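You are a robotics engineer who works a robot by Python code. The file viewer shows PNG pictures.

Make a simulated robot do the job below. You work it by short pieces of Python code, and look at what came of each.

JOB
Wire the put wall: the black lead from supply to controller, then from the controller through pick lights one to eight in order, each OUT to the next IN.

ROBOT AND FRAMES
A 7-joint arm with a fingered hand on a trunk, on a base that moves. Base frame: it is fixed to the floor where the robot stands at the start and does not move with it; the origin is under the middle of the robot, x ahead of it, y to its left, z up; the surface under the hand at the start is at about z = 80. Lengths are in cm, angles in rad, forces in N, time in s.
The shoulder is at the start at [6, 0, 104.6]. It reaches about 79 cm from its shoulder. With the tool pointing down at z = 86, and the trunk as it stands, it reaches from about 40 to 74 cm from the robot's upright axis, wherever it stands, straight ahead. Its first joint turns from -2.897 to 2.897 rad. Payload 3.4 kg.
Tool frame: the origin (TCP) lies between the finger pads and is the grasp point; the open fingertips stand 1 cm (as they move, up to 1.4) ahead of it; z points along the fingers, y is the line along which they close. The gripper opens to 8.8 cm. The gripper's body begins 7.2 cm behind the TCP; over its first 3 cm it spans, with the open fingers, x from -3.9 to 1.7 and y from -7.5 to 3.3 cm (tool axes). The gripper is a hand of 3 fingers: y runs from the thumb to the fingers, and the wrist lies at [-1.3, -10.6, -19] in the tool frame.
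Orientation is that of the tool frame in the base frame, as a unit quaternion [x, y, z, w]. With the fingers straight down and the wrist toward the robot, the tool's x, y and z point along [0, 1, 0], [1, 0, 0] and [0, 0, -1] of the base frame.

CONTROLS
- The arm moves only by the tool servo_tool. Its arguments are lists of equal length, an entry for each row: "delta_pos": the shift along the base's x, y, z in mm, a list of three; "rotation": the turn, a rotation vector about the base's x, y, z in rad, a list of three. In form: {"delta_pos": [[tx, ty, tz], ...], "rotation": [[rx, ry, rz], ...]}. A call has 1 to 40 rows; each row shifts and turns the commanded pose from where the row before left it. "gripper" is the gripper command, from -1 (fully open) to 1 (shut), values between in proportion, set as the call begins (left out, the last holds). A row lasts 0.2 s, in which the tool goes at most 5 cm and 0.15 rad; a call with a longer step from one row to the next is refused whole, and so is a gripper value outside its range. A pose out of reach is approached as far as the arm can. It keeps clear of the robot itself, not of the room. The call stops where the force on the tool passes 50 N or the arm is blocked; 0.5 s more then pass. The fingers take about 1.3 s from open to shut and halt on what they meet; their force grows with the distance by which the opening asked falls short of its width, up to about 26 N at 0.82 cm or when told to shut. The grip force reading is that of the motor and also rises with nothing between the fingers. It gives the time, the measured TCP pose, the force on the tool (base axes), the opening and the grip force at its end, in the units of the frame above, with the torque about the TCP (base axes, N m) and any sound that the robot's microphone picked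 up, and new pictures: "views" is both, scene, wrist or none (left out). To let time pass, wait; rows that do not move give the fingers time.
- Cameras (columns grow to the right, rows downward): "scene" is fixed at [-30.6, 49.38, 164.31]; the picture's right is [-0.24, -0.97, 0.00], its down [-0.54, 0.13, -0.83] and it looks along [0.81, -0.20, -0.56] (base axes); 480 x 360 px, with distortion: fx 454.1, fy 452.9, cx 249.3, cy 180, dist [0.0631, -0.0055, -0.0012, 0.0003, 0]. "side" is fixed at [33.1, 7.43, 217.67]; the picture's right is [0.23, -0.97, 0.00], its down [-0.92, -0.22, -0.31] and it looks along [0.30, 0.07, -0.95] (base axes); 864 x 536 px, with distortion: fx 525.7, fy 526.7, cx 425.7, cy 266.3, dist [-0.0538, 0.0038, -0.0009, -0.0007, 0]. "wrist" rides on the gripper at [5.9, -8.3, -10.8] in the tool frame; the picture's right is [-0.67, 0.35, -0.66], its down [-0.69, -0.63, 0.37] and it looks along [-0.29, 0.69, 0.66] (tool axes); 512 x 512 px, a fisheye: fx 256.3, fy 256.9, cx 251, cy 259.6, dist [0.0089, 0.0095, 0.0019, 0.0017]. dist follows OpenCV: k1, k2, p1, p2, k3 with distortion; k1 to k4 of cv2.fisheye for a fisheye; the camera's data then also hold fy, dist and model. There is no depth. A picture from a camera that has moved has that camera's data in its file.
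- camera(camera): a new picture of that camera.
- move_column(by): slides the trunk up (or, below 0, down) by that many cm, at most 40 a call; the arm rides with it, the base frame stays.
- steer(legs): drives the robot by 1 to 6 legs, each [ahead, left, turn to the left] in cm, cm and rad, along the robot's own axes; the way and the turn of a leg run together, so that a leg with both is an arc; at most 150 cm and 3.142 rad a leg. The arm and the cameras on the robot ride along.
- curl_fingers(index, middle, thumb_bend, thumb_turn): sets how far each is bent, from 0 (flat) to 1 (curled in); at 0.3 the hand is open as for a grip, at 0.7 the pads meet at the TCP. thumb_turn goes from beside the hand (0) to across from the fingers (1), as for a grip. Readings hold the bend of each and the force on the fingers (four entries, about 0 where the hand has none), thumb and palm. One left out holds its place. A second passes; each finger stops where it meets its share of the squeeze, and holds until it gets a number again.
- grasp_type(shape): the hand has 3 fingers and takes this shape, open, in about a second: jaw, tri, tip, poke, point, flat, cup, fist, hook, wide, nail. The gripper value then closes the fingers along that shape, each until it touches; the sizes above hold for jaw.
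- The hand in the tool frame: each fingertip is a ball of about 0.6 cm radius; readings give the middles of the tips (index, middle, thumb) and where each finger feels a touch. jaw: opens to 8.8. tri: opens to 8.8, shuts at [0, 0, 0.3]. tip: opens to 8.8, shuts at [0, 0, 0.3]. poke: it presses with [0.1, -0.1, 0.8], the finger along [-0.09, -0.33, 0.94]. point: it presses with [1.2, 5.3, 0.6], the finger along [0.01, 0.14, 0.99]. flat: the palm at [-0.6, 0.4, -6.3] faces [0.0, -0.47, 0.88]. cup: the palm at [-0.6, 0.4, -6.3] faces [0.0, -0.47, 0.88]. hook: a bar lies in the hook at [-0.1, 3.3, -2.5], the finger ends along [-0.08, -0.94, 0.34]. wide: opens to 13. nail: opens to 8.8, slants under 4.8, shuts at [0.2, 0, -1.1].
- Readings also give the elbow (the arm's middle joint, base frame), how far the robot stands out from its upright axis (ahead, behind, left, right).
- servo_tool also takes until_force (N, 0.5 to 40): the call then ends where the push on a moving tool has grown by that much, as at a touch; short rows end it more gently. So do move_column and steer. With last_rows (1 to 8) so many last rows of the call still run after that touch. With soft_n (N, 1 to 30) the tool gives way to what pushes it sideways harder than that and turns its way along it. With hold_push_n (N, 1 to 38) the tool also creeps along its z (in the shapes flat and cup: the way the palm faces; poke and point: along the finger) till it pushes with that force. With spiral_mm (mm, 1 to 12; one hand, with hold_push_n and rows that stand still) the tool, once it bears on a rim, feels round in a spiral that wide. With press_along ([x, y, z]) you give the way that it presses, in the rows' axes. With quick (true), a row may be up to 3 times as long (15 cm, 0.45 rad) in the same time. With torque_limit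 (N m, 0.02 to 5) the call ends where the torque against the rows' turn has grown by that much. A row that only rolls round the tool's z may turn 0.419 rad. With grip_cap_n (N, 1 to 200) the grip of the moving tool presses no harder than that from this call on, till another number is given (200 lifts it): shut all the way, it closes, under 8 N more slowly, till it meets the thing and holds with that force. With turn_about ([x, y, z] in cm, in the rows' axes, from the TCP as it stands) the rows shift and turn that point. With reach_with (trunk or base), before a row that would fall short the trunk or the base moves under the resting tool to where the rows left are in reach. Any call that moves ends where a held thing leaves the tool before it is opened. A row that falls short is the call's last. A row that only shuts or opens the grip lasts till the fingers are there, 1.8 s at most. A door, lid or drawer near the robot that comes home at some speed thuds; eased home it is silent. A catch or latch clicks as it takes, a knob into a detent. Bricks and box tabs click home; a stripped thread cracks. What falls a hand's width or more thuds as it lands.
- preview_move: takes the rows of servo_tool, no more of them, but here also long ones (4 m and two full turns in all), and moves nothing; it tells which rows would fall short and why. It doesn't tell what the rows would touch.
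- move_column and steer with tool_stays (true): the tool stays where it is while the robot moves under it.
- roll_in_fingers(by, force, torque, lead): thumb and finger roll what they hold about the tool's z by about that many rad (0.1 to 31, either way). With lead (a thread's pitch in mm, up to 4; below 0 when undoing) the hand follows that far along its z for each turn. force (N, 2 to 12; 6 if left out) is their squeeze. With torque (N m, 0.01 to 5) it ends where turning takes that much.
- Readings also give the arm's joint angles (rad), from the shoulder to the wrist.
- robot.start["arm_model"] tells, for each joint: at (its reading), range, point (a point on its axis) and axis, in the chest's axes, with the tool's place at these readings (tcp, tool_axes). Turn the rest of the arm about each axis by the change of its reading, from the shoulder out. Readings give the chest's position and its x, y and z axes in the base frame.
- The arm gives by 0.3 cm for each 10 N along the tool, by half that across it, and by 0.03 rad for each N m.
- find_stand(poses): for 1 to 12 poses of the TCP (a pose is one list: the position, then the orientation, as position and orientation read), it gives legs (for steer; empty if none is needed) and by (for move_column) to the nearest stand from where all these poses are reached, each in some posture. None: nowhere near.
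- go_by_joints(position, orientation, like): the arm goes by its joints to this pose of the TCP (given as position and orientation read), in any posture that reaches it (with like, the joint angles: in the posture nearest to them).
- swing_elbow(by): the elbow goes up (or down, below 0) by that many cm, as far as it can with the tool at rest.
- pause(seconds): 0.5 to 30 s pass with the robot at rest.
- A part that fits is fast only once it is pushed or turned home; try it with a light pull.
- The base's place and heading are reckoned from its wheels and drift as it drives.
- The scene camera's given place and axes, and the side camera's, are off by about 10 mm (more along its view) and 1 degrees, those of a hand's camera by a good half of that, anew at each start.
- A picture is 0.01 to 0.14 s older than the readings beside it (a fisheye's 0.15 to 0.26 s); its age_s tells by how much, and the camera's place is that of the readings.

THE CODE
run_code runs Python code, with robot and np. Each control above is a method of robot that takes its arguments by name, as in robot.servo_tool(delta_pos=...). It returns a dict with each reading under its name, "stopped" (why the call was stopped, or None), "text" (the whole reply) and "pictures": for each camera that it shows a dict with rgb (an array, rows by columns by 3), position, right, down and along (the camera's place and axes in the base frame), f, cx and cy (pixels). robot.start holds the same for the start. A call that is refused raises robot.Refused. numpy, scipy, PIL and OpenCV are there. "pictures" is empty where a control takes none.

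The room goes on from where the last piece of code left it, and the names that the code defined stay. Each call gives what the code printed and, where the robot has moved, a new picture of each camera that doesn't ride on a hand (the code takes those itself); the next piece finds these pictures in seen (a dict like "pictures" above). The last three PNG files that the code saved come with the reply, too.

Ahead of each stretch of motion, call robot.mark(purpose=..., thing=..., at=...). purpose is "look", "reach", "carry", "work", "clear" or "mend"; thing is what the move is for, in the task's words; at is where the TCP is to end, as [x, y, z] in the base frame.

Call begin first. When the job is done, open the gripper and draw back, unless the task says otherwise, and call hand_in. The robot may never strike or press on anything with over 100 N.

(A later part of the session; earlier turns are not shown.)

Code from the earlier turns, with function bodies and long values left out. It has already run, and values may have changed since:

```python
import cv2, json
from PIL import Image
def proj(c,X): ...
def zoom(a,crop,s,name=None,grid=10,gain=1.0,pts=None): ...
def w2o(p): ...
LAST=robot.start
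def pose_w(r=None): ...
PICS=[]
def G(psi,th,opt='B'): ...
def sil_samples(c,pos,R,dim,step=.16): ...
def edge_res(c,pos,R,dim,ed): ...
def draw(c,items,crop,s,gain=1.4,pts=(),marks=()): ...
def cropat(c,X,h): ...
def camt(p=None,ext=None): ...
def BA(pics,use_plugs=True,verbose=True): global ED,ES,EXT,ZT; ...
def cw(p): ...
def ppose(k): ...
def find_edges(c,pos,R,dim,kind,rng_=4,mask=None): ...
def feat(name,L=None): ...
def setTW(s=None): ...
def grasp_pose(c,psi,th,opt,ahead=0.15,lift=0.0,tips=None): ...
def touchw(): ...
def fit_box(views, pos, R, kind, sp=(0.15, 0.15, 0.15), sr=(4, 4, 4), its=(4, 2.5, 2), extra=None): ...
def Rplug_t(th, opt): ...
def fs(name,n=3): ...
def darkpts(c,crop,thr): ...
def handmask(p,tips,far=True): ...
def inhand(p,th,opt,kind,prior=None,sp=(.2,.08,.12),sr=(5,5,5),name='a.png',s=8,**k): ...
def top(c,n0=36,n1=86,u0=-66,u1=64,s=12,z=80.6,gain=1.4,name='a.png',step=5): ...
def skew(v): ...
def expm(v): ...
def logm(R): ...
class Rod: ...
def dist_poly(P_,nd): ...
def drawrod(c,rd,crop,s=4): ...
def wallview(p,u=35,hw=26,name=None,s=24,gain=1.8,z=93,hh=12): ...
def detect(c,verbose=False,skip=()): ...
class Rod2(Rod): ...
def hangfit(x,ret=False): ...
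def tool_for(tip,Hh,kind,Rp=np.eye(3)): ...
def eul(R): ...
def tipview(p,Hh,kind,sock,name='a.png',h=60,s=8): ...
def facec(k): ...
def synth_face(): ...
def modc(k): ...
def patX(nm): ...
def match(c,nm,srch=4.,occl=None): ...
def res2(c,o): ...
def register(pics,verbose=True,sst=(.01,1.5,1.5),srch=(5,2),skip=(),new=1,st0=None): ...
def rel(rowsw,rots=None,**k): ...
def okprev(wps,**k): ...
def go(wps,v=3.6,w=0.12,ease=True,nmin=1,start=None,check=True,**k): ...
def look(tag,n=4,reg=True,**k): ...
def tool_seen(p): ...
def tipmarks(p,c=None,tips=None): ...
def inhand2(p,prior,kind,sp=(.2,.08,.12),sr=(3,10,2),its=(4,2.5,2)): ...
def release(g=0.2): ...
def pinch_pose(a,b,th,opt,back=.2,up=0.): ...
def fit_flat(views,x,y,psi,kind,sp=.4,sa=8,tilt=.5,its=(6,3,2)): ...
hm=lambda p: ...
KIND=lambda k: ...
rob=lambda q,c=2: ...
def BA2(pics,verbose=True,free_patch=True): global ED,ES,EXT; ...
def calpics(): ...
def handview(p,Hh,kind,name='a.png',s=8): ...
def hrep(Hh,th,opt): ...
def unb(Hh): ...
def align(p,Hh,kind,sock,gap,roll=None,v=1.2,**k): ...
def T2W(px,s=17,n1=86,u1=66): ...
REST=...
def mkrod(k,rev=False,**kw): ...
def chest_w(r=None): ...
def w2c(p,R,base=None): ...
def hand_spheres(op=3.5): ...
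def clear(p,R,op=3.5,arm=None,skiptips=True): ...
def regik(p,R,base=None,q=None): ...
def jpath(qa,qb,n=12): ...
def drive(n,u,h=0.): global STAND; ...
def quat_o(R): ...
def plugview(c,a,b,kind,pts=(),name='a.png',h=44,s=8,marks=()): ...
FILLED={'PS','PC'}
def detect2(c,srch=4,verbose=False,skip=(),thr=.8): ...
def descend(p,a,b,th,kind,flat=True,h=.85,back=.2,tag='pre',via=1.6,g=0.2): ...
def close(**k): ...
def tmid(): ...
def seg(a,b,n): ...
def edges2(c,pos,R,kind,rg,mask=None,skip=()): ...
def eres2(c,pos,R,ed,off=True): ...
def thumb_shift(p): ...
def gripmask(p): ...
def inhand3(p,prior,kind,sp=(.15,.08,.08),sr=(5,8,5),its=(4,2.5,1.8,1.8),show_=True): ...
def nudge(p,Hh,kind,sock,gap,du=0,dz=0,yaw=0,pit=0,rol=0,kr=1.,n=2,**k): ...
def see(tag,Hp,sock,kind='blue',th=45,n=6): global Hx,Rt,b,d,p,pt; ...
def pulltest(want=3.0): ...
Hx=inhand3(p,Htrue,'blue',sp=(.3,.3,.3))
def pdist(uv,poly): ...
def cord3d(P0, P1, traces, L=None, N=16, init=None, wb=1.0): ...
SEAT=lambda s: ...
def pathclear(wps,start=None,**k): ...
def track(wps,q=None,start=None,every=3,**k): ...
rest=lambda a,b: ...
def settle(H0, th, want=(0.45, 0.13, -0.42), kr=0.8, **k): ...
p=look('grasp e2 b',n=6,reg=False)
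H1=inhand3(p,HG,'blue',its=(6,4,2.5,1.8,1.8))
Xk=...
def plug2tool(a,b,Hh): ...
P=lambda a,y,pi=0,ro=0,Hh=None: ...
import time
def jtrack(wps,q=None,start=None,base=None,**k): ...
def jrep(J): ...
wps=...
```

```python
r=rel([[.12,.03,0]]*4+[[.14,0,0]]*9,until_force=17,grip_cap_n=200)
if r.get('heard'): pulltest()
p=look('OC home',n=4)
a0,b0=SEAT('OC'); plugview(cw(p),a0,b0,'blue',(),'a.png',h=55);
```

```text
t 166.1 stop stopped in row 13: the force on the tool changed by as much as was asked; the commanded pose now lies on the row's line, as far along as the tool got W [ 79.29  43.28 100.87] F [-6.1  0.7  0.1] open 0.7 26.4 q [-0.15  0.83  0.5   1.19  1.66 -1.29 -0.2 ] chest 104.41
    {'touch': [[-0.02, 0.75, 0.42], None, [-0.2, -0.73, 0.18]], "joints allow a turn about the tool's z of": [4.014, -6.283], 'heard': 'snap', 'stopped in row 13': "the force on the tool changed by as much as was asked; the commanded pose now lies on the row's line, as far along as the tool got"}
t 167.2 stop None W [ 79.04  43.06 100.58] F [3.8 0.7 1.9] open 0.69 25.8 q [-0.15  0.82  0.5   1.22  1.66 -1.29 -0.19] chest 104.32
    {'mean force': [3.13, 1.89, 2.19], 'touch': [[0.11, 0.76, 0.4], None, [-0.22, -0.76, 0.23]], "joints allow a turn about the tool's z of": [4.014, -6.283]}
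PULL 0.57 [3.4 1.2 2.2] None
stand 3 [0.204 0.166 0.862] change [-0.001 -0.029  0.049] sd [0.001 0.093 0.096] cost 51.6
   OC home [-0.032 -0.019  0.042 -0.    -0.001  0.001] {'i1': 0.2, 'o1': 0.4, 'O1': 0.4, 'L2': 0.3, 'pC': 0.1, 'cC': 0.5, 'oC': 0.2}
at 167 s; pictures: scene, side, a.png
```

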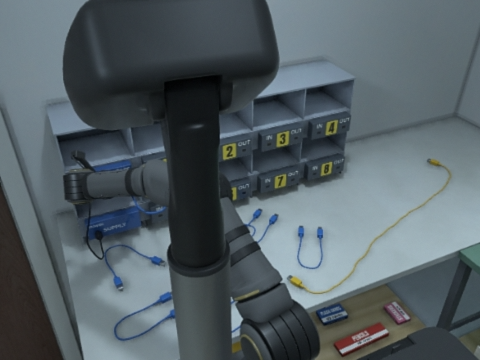

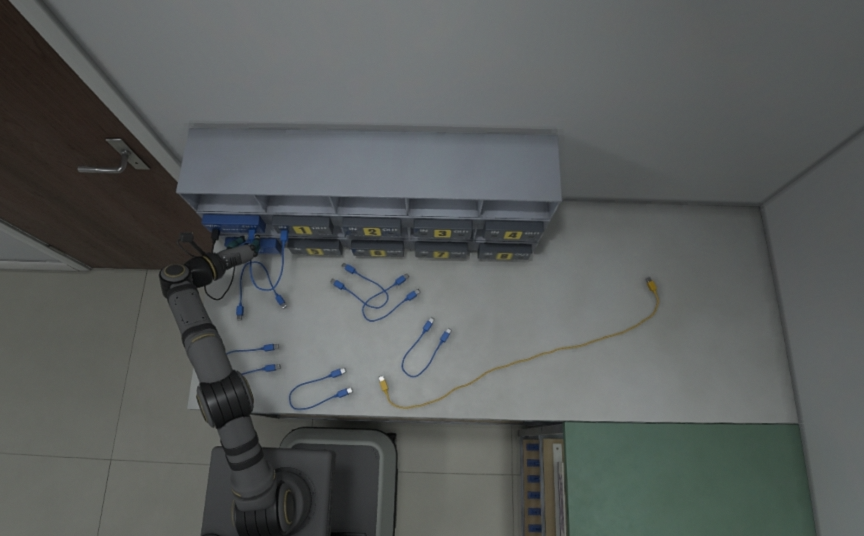

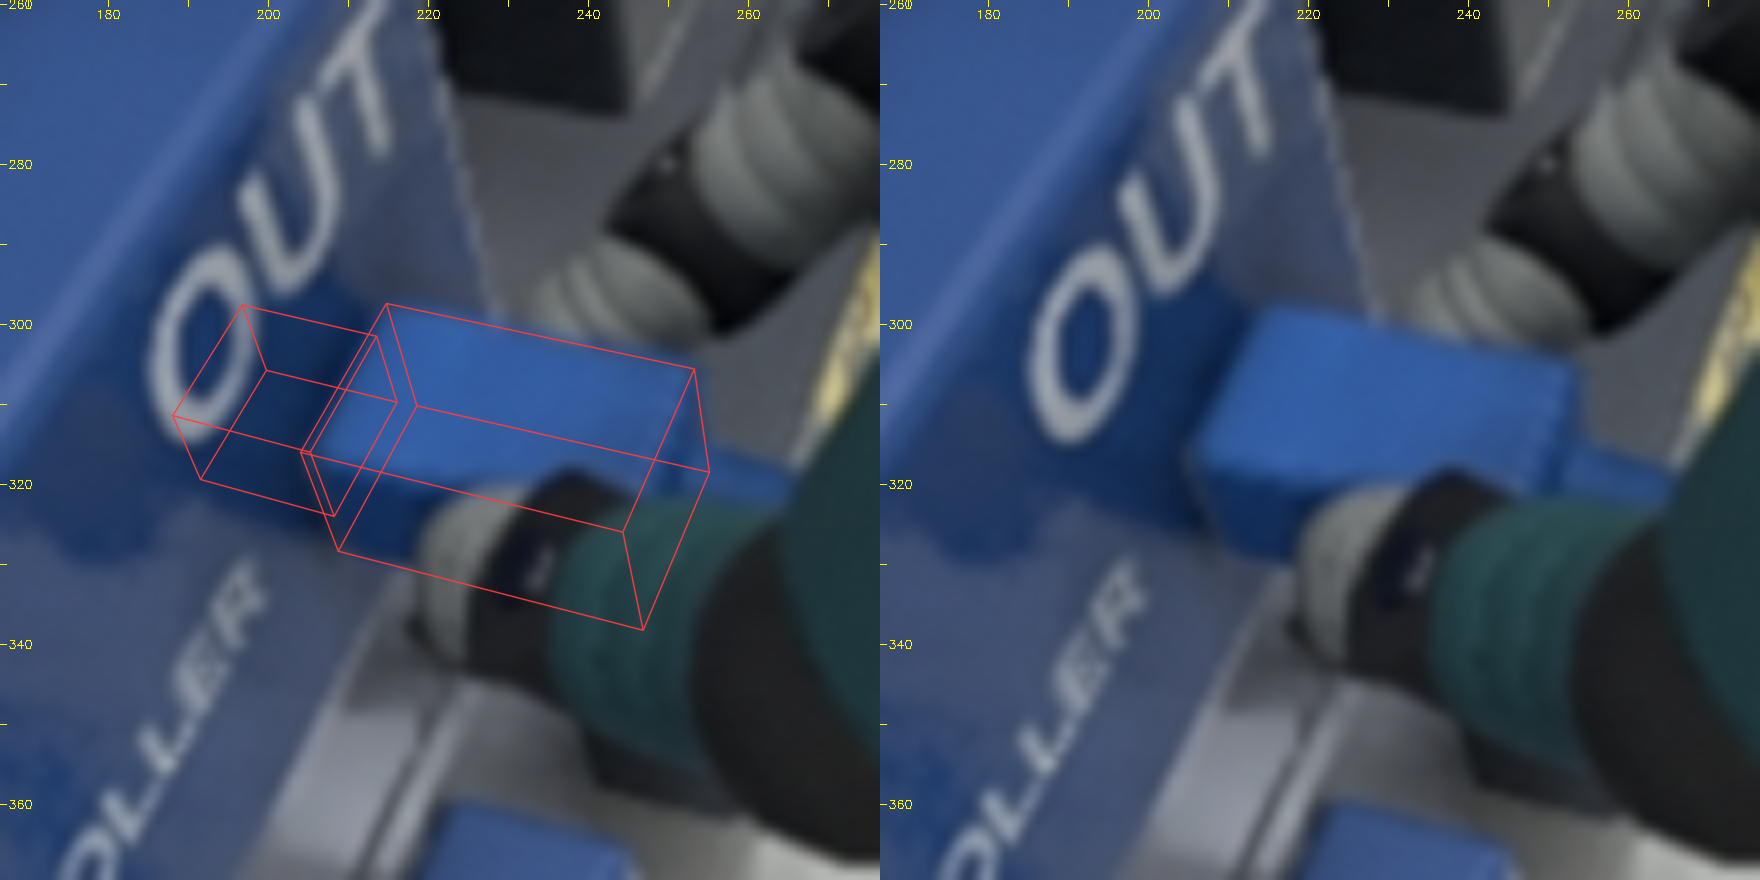

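```python
FILLED.add('OC')
robot.mark(purpose='clear',thing='blue lead plug in the controller OUT',at=w2o(pose_w()[0]).tolist())
release(0.2)
cd=fs('side',8); cs=fs('scene',4)
top(cd,n0=56,n1=84,u0=-8,u1=32,s=36,gain=1.5,name='a.png')
for i,q in enumerate(PICS):
    c=cw(q); X=np.array([69,15,80.3]); uv=proj(c,X)[0]; print(i,q.get('tag'),uv.round(0),np.linalg.norm(X-c['position']).round(0), hm(q)(uv) if 'tips' in q else None)
```

```text
t 169.6 stop None W [ 78.98  43.05 100.63] F [-1.   0.3 -0.1] open 3.62 0.0 q [-0.15  0.82  0.5   1.22  1.66 -1.29 -0.19] chest 104.32
    {'mean force': [0.79, 0.43, 0.33], "joints allow a turn about the tool's z of": [4.014, -6.283]}
0 start [45. 21.] 72.0 False
1 stand1 [34. 47.] 61.0 False
2 way1 [199. 142.] 49.0 False
3 hover k1 [337. 211.] 40.0 False
4 pre k1 [347. 194.] 38.0 False
5 grip k1 [347. 191.] 38.0 False
6 lift k1 [281. 235.] 44.0 False
7 lift k1 b [280. 236.] 44.0 False
8 hang k [ 88. 400.] 43.0 False
9 stand2 [237. 235.] 70.0 False
10 stand2b [237. 235.] 70.0 False
11 k mid [289. 234.] 57.0 False
12 k pre S [352. 196.] 49.0 False
13 k push S [360. 204.] 50.0 False
14 k push S2 [360. 205.] 50.0 False
15 k push S2b [360. 205.] 50.0 False
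16 k out [357. 201.] 50.0 False
17 k rel [356. 202.] 50.0 False
18 tip open [324. 356.] 54.0 False
19 regrip k [398.  59.] 42.0 False
20 regrip k closed [398.  59.] 42.0 False
21 level k [385.  62.] 43.0 False
22 push k3 [390.  65.] 43.0 False
23 pull k [389.  65.] 43.0 False
24 pull k2 [389.  64.] 43.0 False
25 hover k2 [587. 422.] 42.0 False
26 pre k2 [624. 421.] 42.0 False
27 grip k2 [625. 419.] 42.0 False
28 pre PC [333. 244.] 56.0 False
29 pre PC2 [332. 256.] 56.0 False
30 push PC [334. 258.] 56.0 False
31 pre PC3 [317. 248.] 57.0 False
32 pre PC4 [328. 264.] 57.0 False
33 push PC2 [329. 265.] 57.0 False
34 push PC3 [330. 267.] 57.0 True
35 push PC4 [331. 267.] 57.0 True
36 pull PC [333. 266.] 57.0 True
37 after black [331. 264.] 58.0 True
38 stand3 [273. 315.] 45.0 False
39 hover e1 [464. 400.] 25.0 False
40 pre e1 [533. 407.] 22.0 False
41 grip e1 [533. 407.] 22.0 False
42 pre I1 [328. 297.] 43.0 True
43 I1 gap .6 [333. 294.] 43.0 True
44 I1 gap .6 b [333. 294.] 43.0 True
45 I1 gap .3 [336. 316.] 43.0 False
46 I1 fed [338. 316.] 43.0 False
47 I1 b [332. 313.] 43.0 False
48 I1 fed2 [334. 314.] 43.0 False
49 I1 push [337. 315.] 44.0 False
50 I1 home [337. 316.] 44.0 False
51 I1 home2 [341. 317.] 44.0 False
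52 I1 pulled [341. 317.] 44.0 False
53 I1 released [340. 317.] 44.0 False
54 hover e2 [259. 562.] 27.0 False
55 pre e2 [247. 625.] 24.0 False
56 grasp e2 [246. 622.] 24.0 False
57 eased e2 [246. 622.] 24.0 False
58 open e2 [246. 622.] 24.0 False
59 grasp e2 b [248. 601.] 25.0 False
60 pre OC [342. 272.] 49.0 True
61 OC gap [352. 272.] 48.0 True
62 OC fed [357. 273.] 48.0 True
63 OC home [359. 273.] 49.0 True
at 170 s; pictures: scene, side, a.png
```

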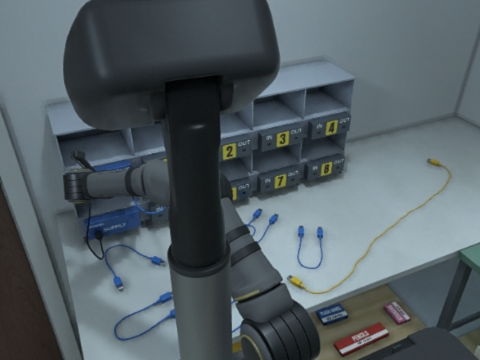

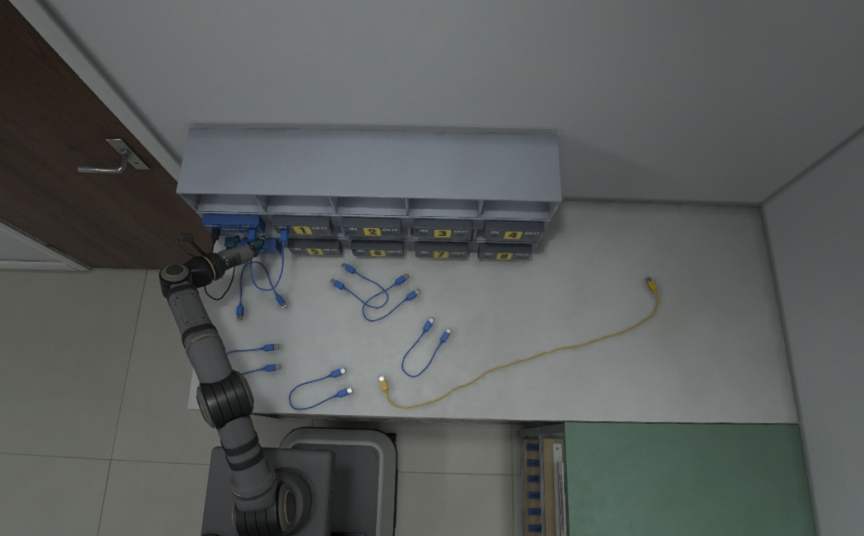

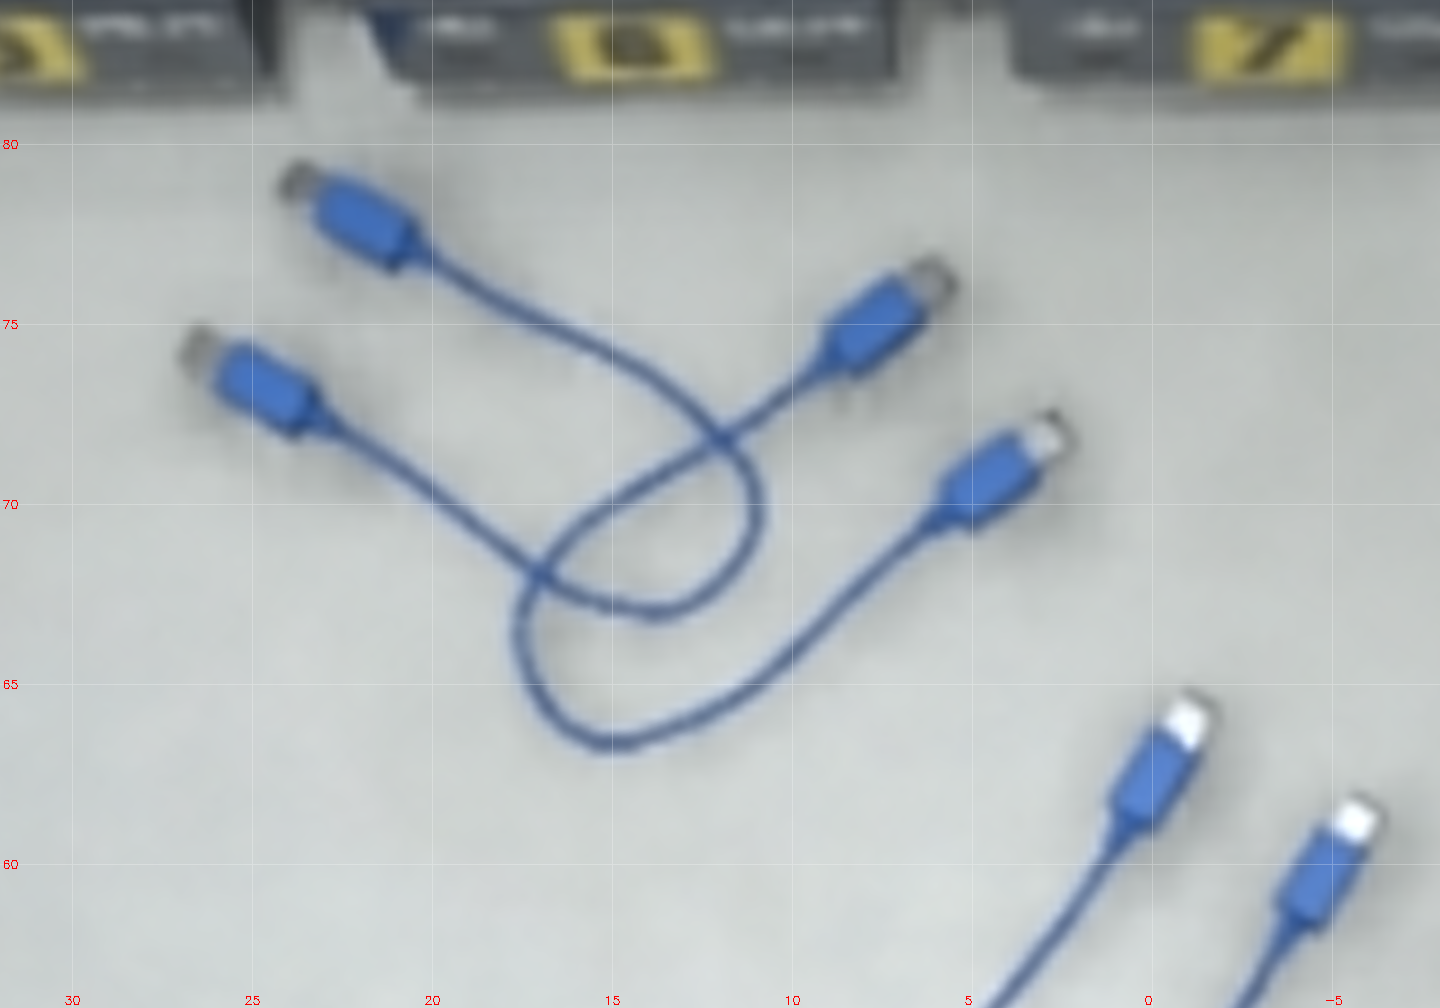

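```python
ims=[]
for i in (39,4,5,6,3,38):
    q=PICS[i]; c=cw(q); uv=proj(c,np.array([69.5,14,80.3]))[0].round().astype(int); h=36 if i==39 else 24; 
    uv=np.clip(uv,h,512-h); ims.append(cv2.resize(zoom(q['flt'],(uv[0]-h,uv[1]-h,uv[0]+h,uv[1]+h),12,gain=1.3,grid=0),(600,600),interpolation=cv2.INTER_AREA))
Image.fromarray(np.vstack([np.hstack(ims[:3]),np.hstack(ims[3:])])).save('a.png')
```

```text
at 170 s; pictures: a.png
```

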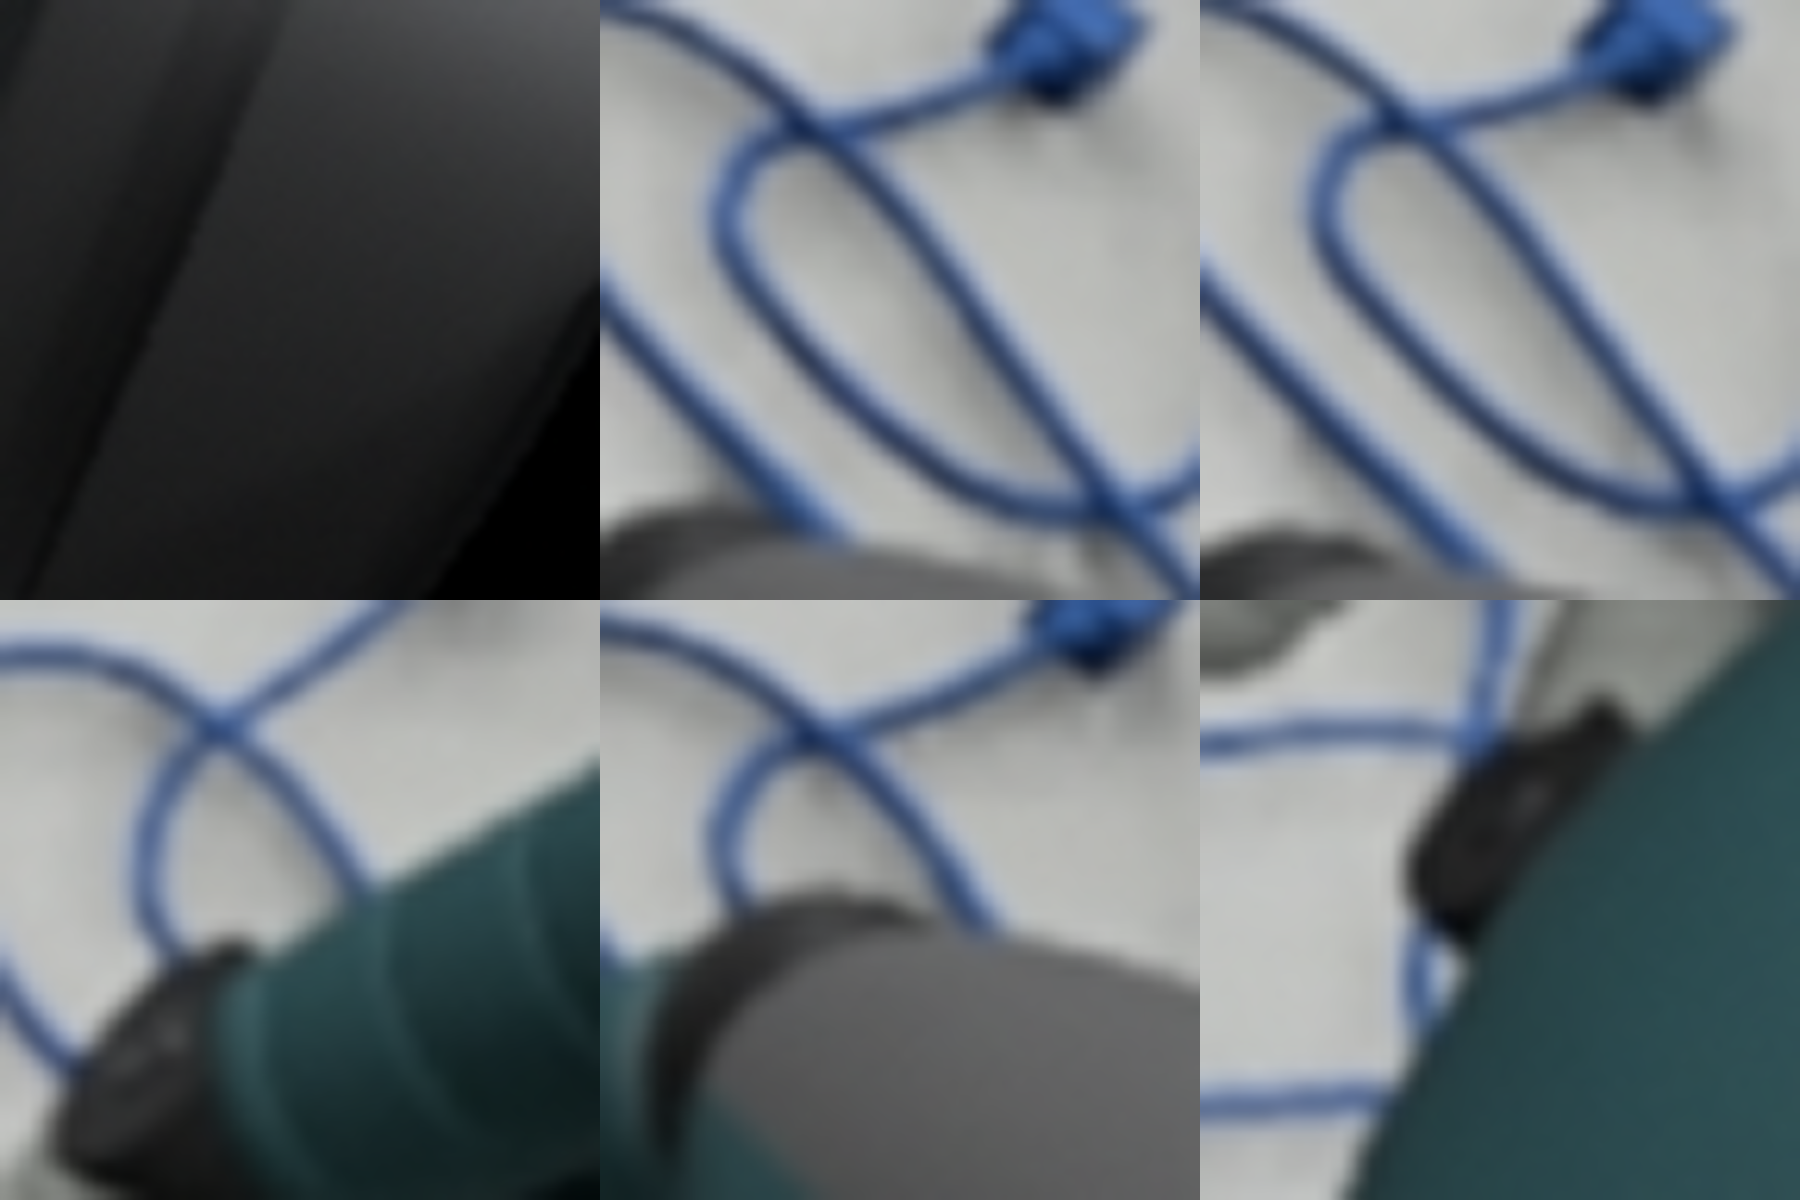

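```python
PL={}
for k,(x,y,ps) in dict(a1=(77.8,21.8,57),a2=(73.1,24.6,57),b1=(75,7.8,-54),b2=(70.6,4.6,-50),c1=(62.45,0,-29.5),c2=(59.65,-4.6,-30)).items():
    a,b,eds,x_,sd,rms=fit_flat([(cd,None)],x,y,ps,'blue',its=(3,2,1.5)); PL[k]=(a,b); print(k,a.round(2),eul(b).round(1),round(rms,2))
def resamp(pts,n=13):
    pts=np.array(pts,float); s=np.r_[0,np.cumsum(np.linalg.norm(np.diff(pts,axis=0),axis=1))]; t=np.linspace(0,s[-1],n); print('len',s[-1].round(1))
    return np.array([np.interp(t,s,pts[:,i]) for i in range(pts.shape[1])]).T
def mkrest(k,k0,k1,px,f):
    r=lambda kk:(PL[kk][0]-1.3*PL[kk][1][:,0])[:2]
    REST[k]=(resamp([r(k0)]+[f(q) for q in px]+[r(k1)]),eul(PL[k0][1])[0],eul(PL[k1][1])[0])
f=lambda q:np.array([84-q[1]/36,32-q[0]/36])
mkrest('b','b2','b1',[(900,555),(850,600),(800,650),(750,690),(690,722),(620,743),(570,730),(535,690),(520,630),(540,575),(590,520),(650,478),(720,440),(790,395)],f)
mkrest('a','a1','a2',[(450,275),(500,305),(560,332),(620,358),(680,398),(722,440),(752,485),(757,525),(735,570),(695,602),(655,613),(600,603),(540,575),(480,528),(420,480),(360,438)],f)
print(REST['e'][0].round(1))
t0=time.time(); rd=mkrod('b'); c0=rd.c0
rd.path([(c0,rd.psi0),(c0+[-1,0,8],-45),(c0+[-3,0,17],-35),(c0+[-4,2,24],-25),([66,12,109],-10),([65,18,107],0),([67,19,102],0),([72,18.3,100.3],0),([79.4,18.3,100.3],0)]); print(time.time()-t0)
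```

```text
a1 [77.72 21.77 80.68] [60.5 -0.   0.1] 0.28
a2 [73.11 24.53 80.68] [61.5 -0.   0.1] 0.33
b1 [74.86  7.7  80.68] [-51.3  -0.   -0.1] 0.35
b2 [70.56  4.49 80.68] [-53.4  -0.   -0.1] 0.35
c1 [62.29 -0.07 80.68] [-34.1  -0.   -0.1] 0.46
c2 [59.56 -4.69 80.68] [-32.6  -0.   -0.2] 0.44
len 28.0
len 28.1
[[59.2 32.9]
 [60.8 30.7]
 [62.6 28.4]
 [64.1 26.3]
 [64.6 24.5]
 [64.8 22.8]
 [63.9 21.3]
 [62.2 20.5]
 [60.7 20.6]
 [58.8 21.9]
 [57.3 24.8]
 [55.9 27.8]
 [54.6 30.1]]
  held [69.564  4.492 88.68 ] -45 free [74.8  7.5 80.7] ypr [-41.  -1.  -1.] N 0.85
  held [67.564  4.492 97.68 ] -35 free [75.3  8.  81.3] ypr [-12. -18. -83.] N 0.57
  held [ 66.564   6.492 104.68 ] -25 free [67.5  9.8 82.4] ypr [ -6. -56. -90.] N 0.34
  held [ 66.  12. 109.] -10 free [59.5 14.  84. ] ypr [ 55. -86. -81.] N 0.0
  held [ 65.  18. 107.] 0 free [58.5 17.6 82.6] ypr [  -3.  -86. -142.] N 0.19
  held [ 67.  19. 102.] 0 free [58.  17.5 82.6] ypr [ -43.  -75. -126.] N 0.72
  held [ 72.   18.3 100.3] 0 free [58.6 17.4 82.6] ypr [-109.  -84.  165.] N 0.83
  held [ 79.4  18.3 100.3] 0 free [60.8 16.1 82. ] ypr [174. -42.   0.] N 0.72
5.794184446334839
at 170 s; pictures: none, as the robot has not moved
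```

```python
for mu in (.5,.9):
    print('mu',mu)
    rd=mkrod('b',mu=mu); c0=rd.c0
    rd.path([(c0,rd.psi0),(c0+[-1,0,8],-45),(c0+[-3,0,17],-35),(c0+[-5,2,25],-25),([63,12,109],-10)],verbose=False)
    r2=rd.clone(); r2.path([([63,12,109],-10),([64,17,107.5],0),([69,18.3,105.5],0),([74,18.3,101.5],0),([77,18.3,100.3],0),([79.4,18.3,100.3],0)])
    print(' alt')
    r2=rd.clone(); r2.path([([63,12,109],-10),([63,23,108],0),([68,21,105.5],0),([74,18.8,101.5],0),([77,18.3,100.3],0),([79.4,18.3,100.3],0)])
```

```text
mu 0.5
  held [ 64.   17.  107.5] 0 free [57.2 17.7 82.6] ypr [ 60. -87. -84.] N 0.03
  held [ 69.   18.3 105.5] 0 free [57.8 17.8 82.6] ypr [172. -82.  40.] N 0.39
  held [ 74.   18.3 101.5] 0 free [58.4 18.3 82.6] ypr [-178.  -70.   84.] N 0.72
  held [ 77.   18.3 100.3] 0 free [59.3 17.1 82.1] ypr [162. -47.   1.] N 0.77
  held [ 79.4  18.3 100.3] 0 free [59.8 17.3 81.9] ypr [173. -39.   0.] N 0.62
 alt
  held [ 63.  23. 108.] 0 free [56.3 23.8 83. ] ypr [ 66. -86. -79.] N 0.0
  held [ 68.   21.  105.5] 0 free [57.6 23.2 82.6] ypr [125. -78.  -1.] N 0.36
  held [ 74.   18.8 101.5] 0 free [58.4 22.5 82.3] ypr [135. -53.   0.] N 0.65
  held [ 77.   18.3 100.3] 0 free [59.  22.4 81.9] ypr [147. -41.  -0.] N 0.61
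  held [ 79.4  18.3 100.3] 0 free [60.6 22.3 81.9] ypr [153. -39.  -0.] N 0.54
mu 0.9
  held [ 64.   17.  107.5] 0 free [57.2 17.5 82.6] ypr [ 55. -87. -88.] N 0.03
  held [ 69.   18.3 105.5] 0 free [57.7 17.7 82.6] ypr [177. -82.  45.] N 0.39
  held [ 74.   18.3 101.5] 0 free [58.3 18.1 82.6] ypr [-176.  -70.   85.] N 0.72
  held [ 77.   18.3 100.3] 0 free [59.2 16.9 82.1] ypr [162. -47.   1.] N 0.77
  held [ 79.4  18.3 100.3] 0 free [59.7 17.1 81.9] ypr [174. -39.   0.] N 0.6
 alt
  held [ 63.  23. 108.] 0 free [56.3 23.8 83. ] ypr [ 66. -86. -79.] N 0.0
  held [ 68.   21.  105.5] 0 free [57.5 23.3 82.6] ypr [126. -78.  -1.] N 0.36
  held [ 74.   18.8 101.5] 0 free [58.3 22.5 82.3] ypr [135. -53.   1.] N 0.64
  held [ 77.   18.3 100.3] 0 free [58.9 22.4 81.9] ypr [146. -41.   0.] N 0.6
  held [ 79.4  18.3 100.3] 0 free [59.8 22.5 81.9] ypr [157. -38.  -0.] N 0.43
at 170 s; pictures: none, as the robot has not moved
```

```python
Xe=cord3d(SEAT('OC'),SEAT('I1'),[(cd,[(251,270),(254,284),(263,292),(274,289),(282,275),(283,258)])],L=28.2); print(Xe[::8].round(1))
SOFT={'k':Xk,'e':Xe}
def hover(a,b,th):
    gp,gR=pinch_pose(a,b,th,'B'); return gp,gR,gp+gR@[1.2,-2.8,-4.6]+[0,0,1.0]
gp,gR,hov=hover(*PL['b2'],45); p0,R0=pose_w(); print(gp,hov,clear(gp,gR))
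for w in ([(p0+[-2.6,0,2.8],None),([72,33,106],G(-8,45)),([68,18,99],G(-30,45)),(hov,gR)],
          [(p0+[-2.6,0,2.8],None),([73,32,105],G(-15,45)),([70,18,97],G(-40,45)),(hov,gR)]):
    pathclear(w); jrep(jtrack(w))
okprev(w)
```

```text
cord fit [np.float64(2.0)]
[[ 78.1  43.3 100.3]
 [ 74.6  43.2 100.1]
 [ 71.1  42.7  99.4]
 [ 67.8  41.6  98.6]
 [ 66.   38.8  97.8]
 [ 67.9  36.   98. ]
 [ 71.2  35.   98.9]
 [ 74.6  35.1  99.9]
 [ 78.1  35.3 100.3]]
[70.238  4.763 80.894] [71.058  8.365 85.992] {'hard': (0.9, 11, 't')}
16 rows, worst {'hard': ((2.3, 22, '2'), 16)}
n 16 len 2.06 vmax 0.16 lim 0.61 err 0.01 q [ 0.25  1.12  0.26  1.06  1.9  -1.4   0.04] elbow z min 8.0
15 rows, worst {'hard': ((2.3, 22, '2'), 15)}
n 15 len 1.55 vmax 0.11 lim 0.59 err 0.0 q [ 0.25  1.12  0.26  1.06  1.9  -1.4   0.04] elbow z min 8.0
15 rows: every row is in reach
fingertips at the last pose, as now bent (base frame): [[66.7, 21.5, 85.8], [65.8, 25.9, 88.3], [69.9, 25.1, 85.8]]
at 170 s; pictures: scene, side
```

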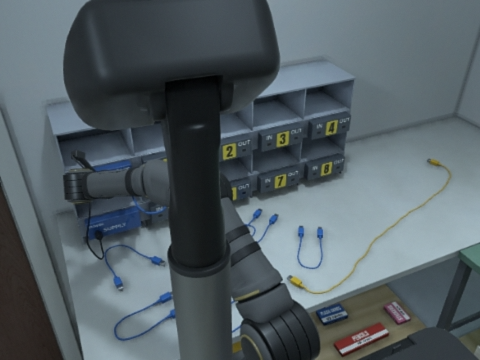

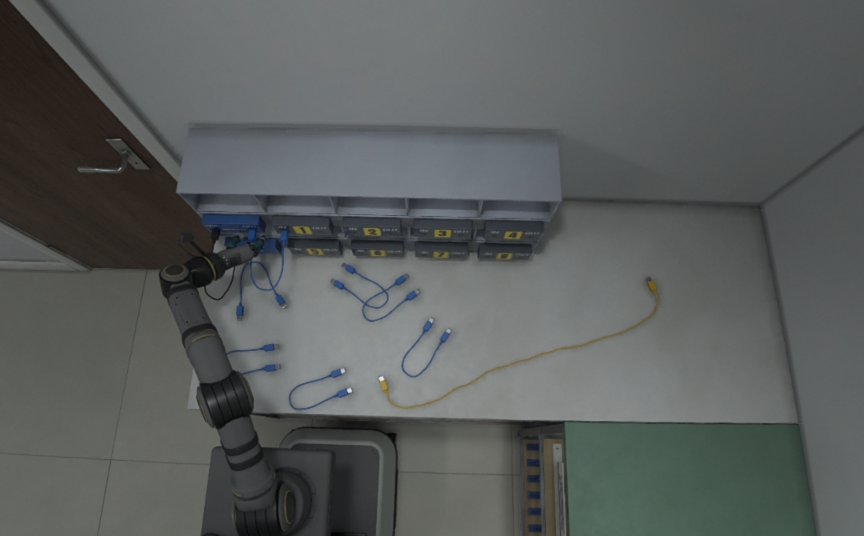

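```python
w[-1]=(hov+[-.8,0,0],gR)
robot.mark(purpose='reach',thing='second blue lead, right plug',at=w2o(gp).tolist())
go(w,gripper=0.1,v=3.3)
p=look('hover b2'); c=cw(p)
a,b,eds,x,sd,rms=fit_flat([(c,hm(p))],*PL['b2'][0][:2],eul(PL['b2'][1])[0],'blue',its=(7,4,2,1.5))
print(a,eul(b),x.round(2),sd.round(2),rms,[len(e[0]) for e in eds])
plugview(c,a,b,'blue',eds[0][1],'a.png')
zoom(p['flt'],(0,0,512,512),2,'b.png',gain=1.3,grid=20);
```

```text
t 173.5 stop None W [70.15  8.42 85.68] F [ 0.5 -0.4 -0.3] open 3.89 0.0 q [ 0.25  1.09  0.25  1.12  1.9  -1.38  0.07] chest 104.48
    {"joints allow a turn about the tool's z of": [3.491, -6.283]}
   err [-0.11  0.05 -0.31] [ 0.19 -0.1   0.04]
stand 3 [0.204 0.18  0.879] change [0.    0.013 0.016] sd [0.001 0.079 0.088] cost 55.0
   hover b2 [-0.068 -0.066  0.042 -0.002  0.     0.001] {'I4': 0.3, 'o6': 0.4, 'O6': 0.5, 'L7': 0.1, 'i7': 0.4, 'o7': 0.3, 'I7': 0.3, 'O7': 0.6, 'L8': 0.1}
[70.653  4.458 80.677] [-52.711   0.006   0.034] [ 0.08  0.05 -0.    0.03 -0.01  0.65] [0.03 0.03 0.05 0.49 0.49 0.96] 0.2473542460828797 [43]
at 174 s; pictures: scene, side, a.png, b.png
```

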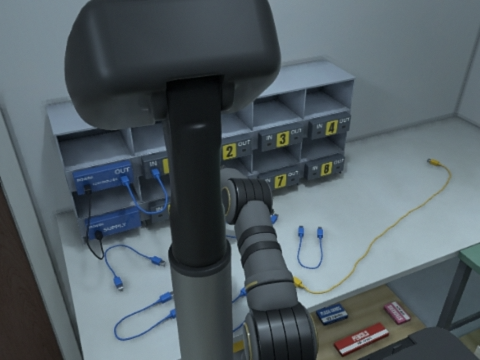

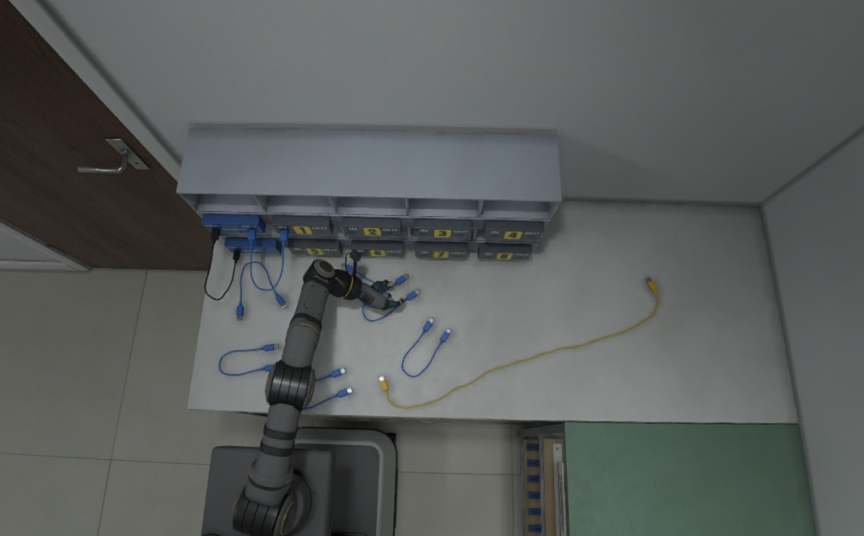

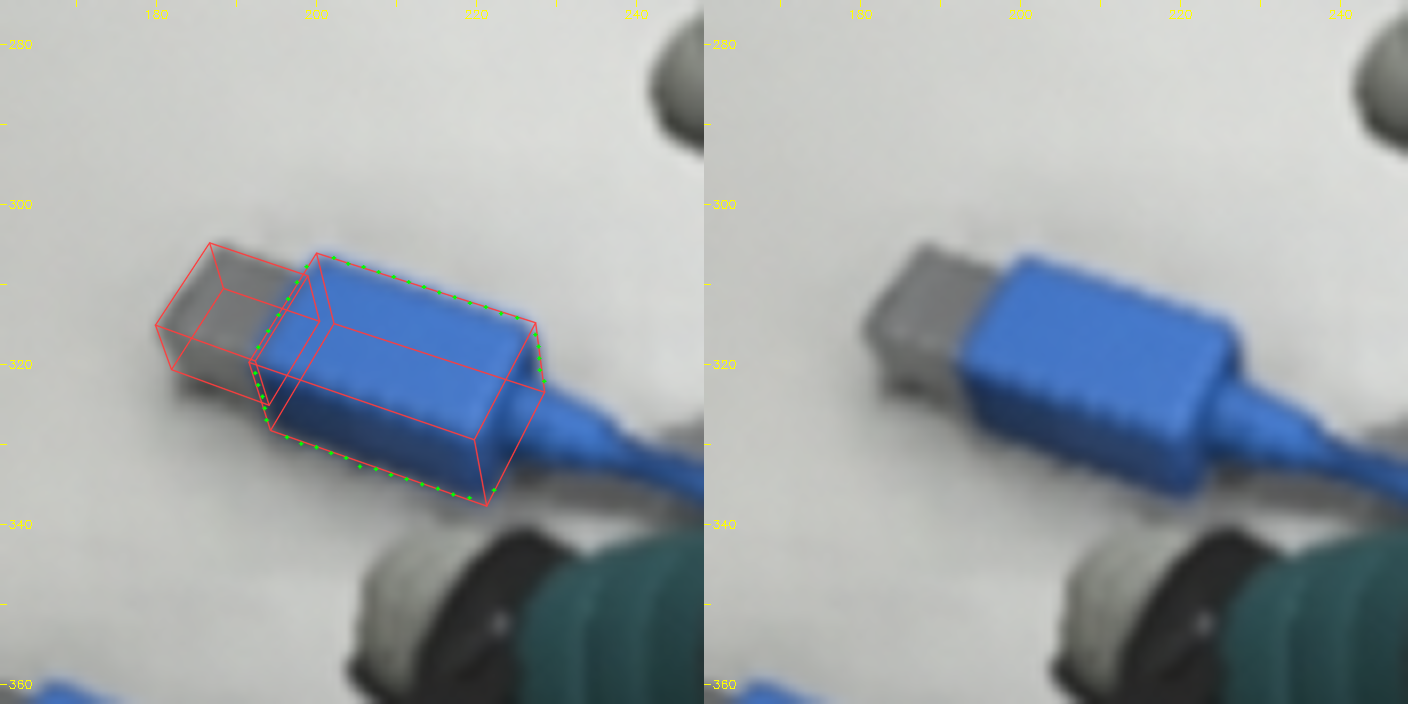

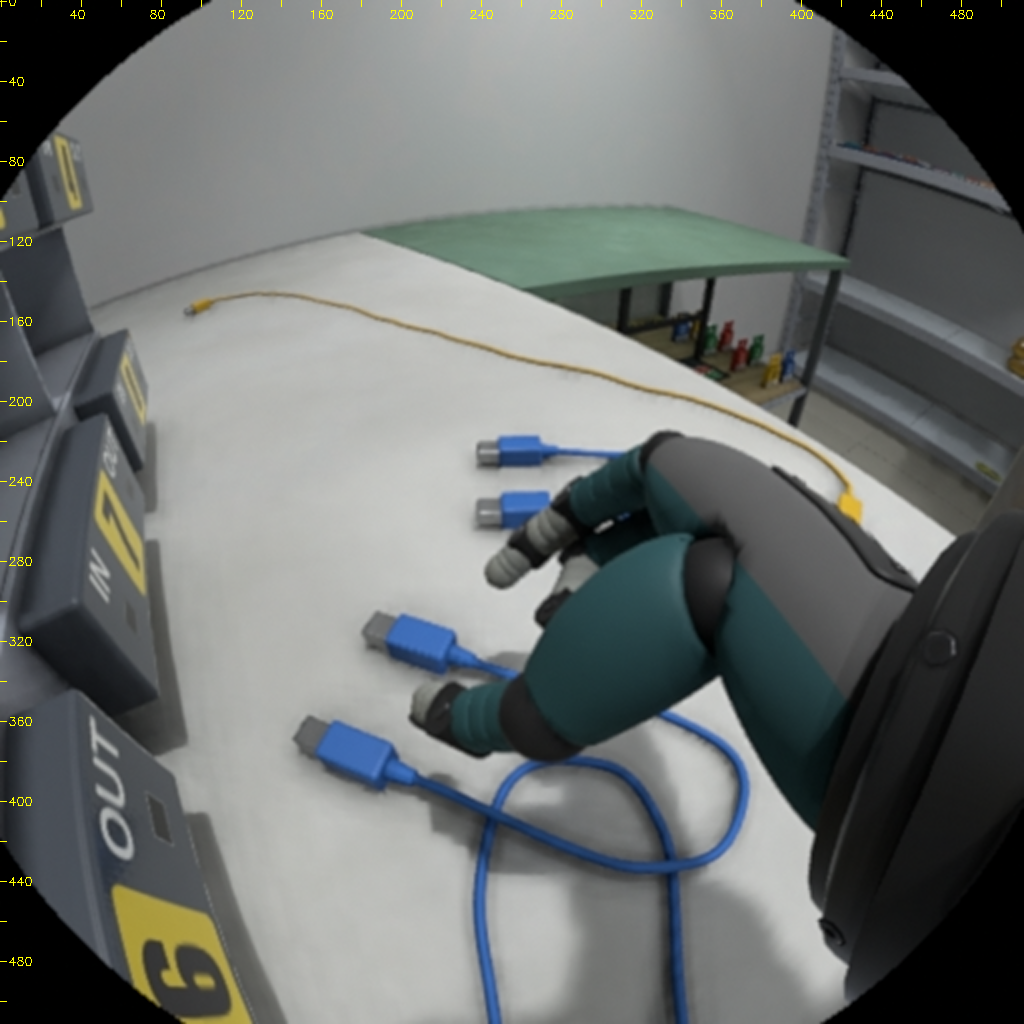

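```python
p,H0=descend(p,a,b,45,'blue',flat=True,h=.86,back=.22,tag='pre b2')
H0b=inhand3(p,H0,'blue',sp=(.15,.15,.15)); hrep(H0b,45,'B'); print(LAST['fingertips'],LAST['finger forces'])
```

```text
clear {'hard': (1.1, 0, 't')}
t 175.5 stop None W [70.5   4.74 81.23] F [ 0.9 -0.4  0.7] open 3.52 0.0 q [ 0.29  1.24  0.22  1.    1.86 -1.3   0.05] chest 104.48
    {"joints allow a turn about the tool's z of": [3.491, -6.283]}
   err [0.19 0.   0.14] [ 0.02  0.05 -0.04]
stand 3 [0.203 0.177 0.904] change [-0.001 -0.002  0.025] sd [0.001 0.066 0.08 ] cost 40.4
   pre b2 [ 0.009  0.039  0.035 -0.001 -0.002  0.   ] {'L7': 0.2, 'o7': 0.3, 'I7': 0.4, 'O7': 0.4, 'L8': 0.3, 'i8': 0.2}
moved by [-0.05  0.04  0.01  0.06  0.05  0.44] rms 0.38 n 43 touch None
  plug in hand: centre [ 0.26  0.03 -0.42] ypr [ 0.5 -0.2 -0. ]
in hand: change [-0.   -0.01 -0.01] [ 1.1  0.  -0.5] sd [0.02 0.04 0.05] [0.8 0.8 0.6] {'ft': 8, 'nt': 13, 'nb': 2, 'Ft': 9, 'Fn': 5, 'Rf': 4, 'Rt': 7, 'Nf': 6, 'Nn': 5, 'NF': 6} rms 0.26 thumb (array([-5., 10.]), 0.8002485632896423)
  plug in hand: centre [ 0.26  0.02 -0.42] ypr [-0.  -0.2  1.1]
[[-0.08, 2.25, 0.31], [-0.74, -0.29, -3.86], [0.0, -2.52, 0.19]] [0.0, 0.0, 0.1, 0.0, 0.0, 0.1]
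at 175 s; pictures: scene, side, b.png
```

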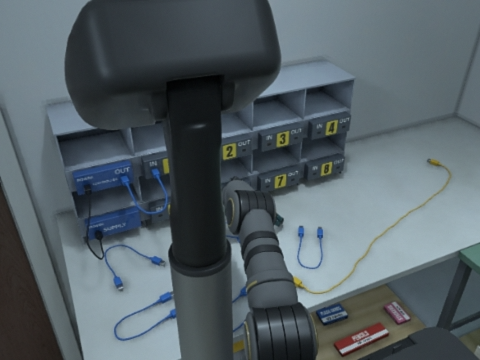

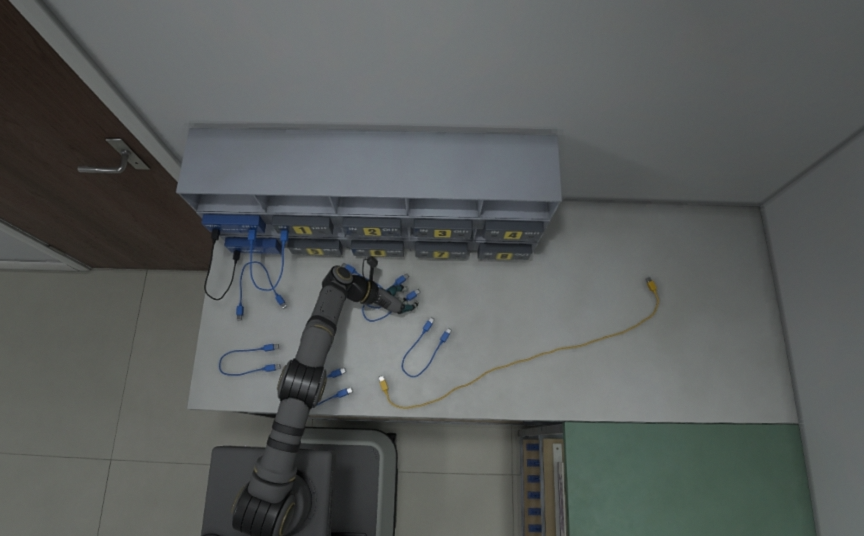

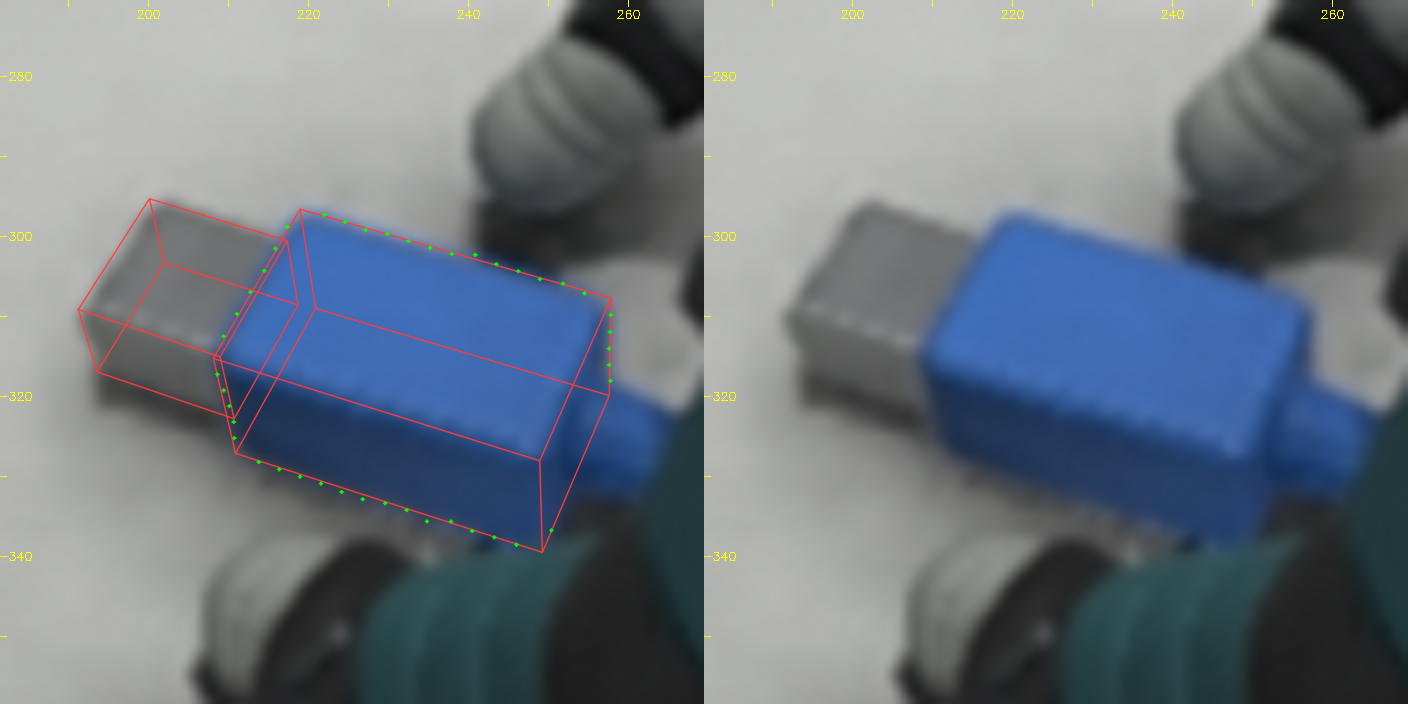

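```python
close(grip_cap_n=7)
p=look('grasp b2',n=6,reg=False)
HG=(H0b[0]*[1,0,1]+[0,-.11,0],H0b[1])
H1=inhand3(p,HG,'blue',its=(6,4,2.5,1.8,1.8)); hrep(H1,45,'B'); handview(p,H1,'blue','a.png')
c0=np.array([70.6,4.5,80.7])
wps=[P(c0+[-.7,0,7],-48),P(c0+[-3,0,17],-35),P(c0+[-5,2,25],-25),P([63,13,109],-10),P([63,22.5,108.2],0),P([68,21,105.5],0),P([74,18.7,101.3],0),tool_for(feat('I2')-[1.2,0,0],H1,'blue')]
pathclear(wps); jrep(jtrack(wps)); okprev(wps)
```

```text
t 177.4 stop None W [70.5   4.77 81.23] F [0.1 1.1 0.2] open 1.46 6.4 q [ 0.29  1.24  0.22  1.    1.86 -1.3   0.05] chest 104.48
    {'mean force': [0.17, 0.08, 0.37], 'touch': [[-0.04, 0.84, 0.31], None, [0.06, -0.76, 0.17]], "joints allow a turn about the tool's z of": [3.491, -6.283]}
tips [[-0.02, 1.16, 0.27], [-0.7, -0.22, -4.44], [-0.03, -1.21, 0.2]] forces [6.3, 0.0, 0.0, 0.0, 6.3, 0.0]
in hand: change [-0.   -0.1   0.04] [-0.7 -0.5  0.8] sd [0.02 0.03 0.04] [1.1 0.9 0.8] {'ft': 6, 'nt': 5, 'nb': 0, 'Ft': 9, 'Fn': 5, 'Rf': 4, 'Rt': 3, 'Nf': 6, 'Nn': 6, 'NF': 6} rms 0.25 thumb (array([-0.5 , -0.75]), 0.9800127744674683)
  plug in hand: centre [ 0.25  0.01 -0.38] ypr [0.7 0.3 0.4]
19 rows, worst {'hard': ((3.0, 11, '2'), 19)}
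n 19 len 3.17 vmax 0.18 lim 0.46 err 0.01 q [ 0.42  0.54  0.47  1.6   1.67 -0.81 -0.39] elbow z min 7.0
19 rows: every row is in reach
fingertips at the last pose, as now bent (base frame): [[72.1, 33.1, 100.4], [67.9, 33.9, 103.4], [71.6, 35.5, 100.5]]
at 178 s; pictures: scene, side, a.png
```

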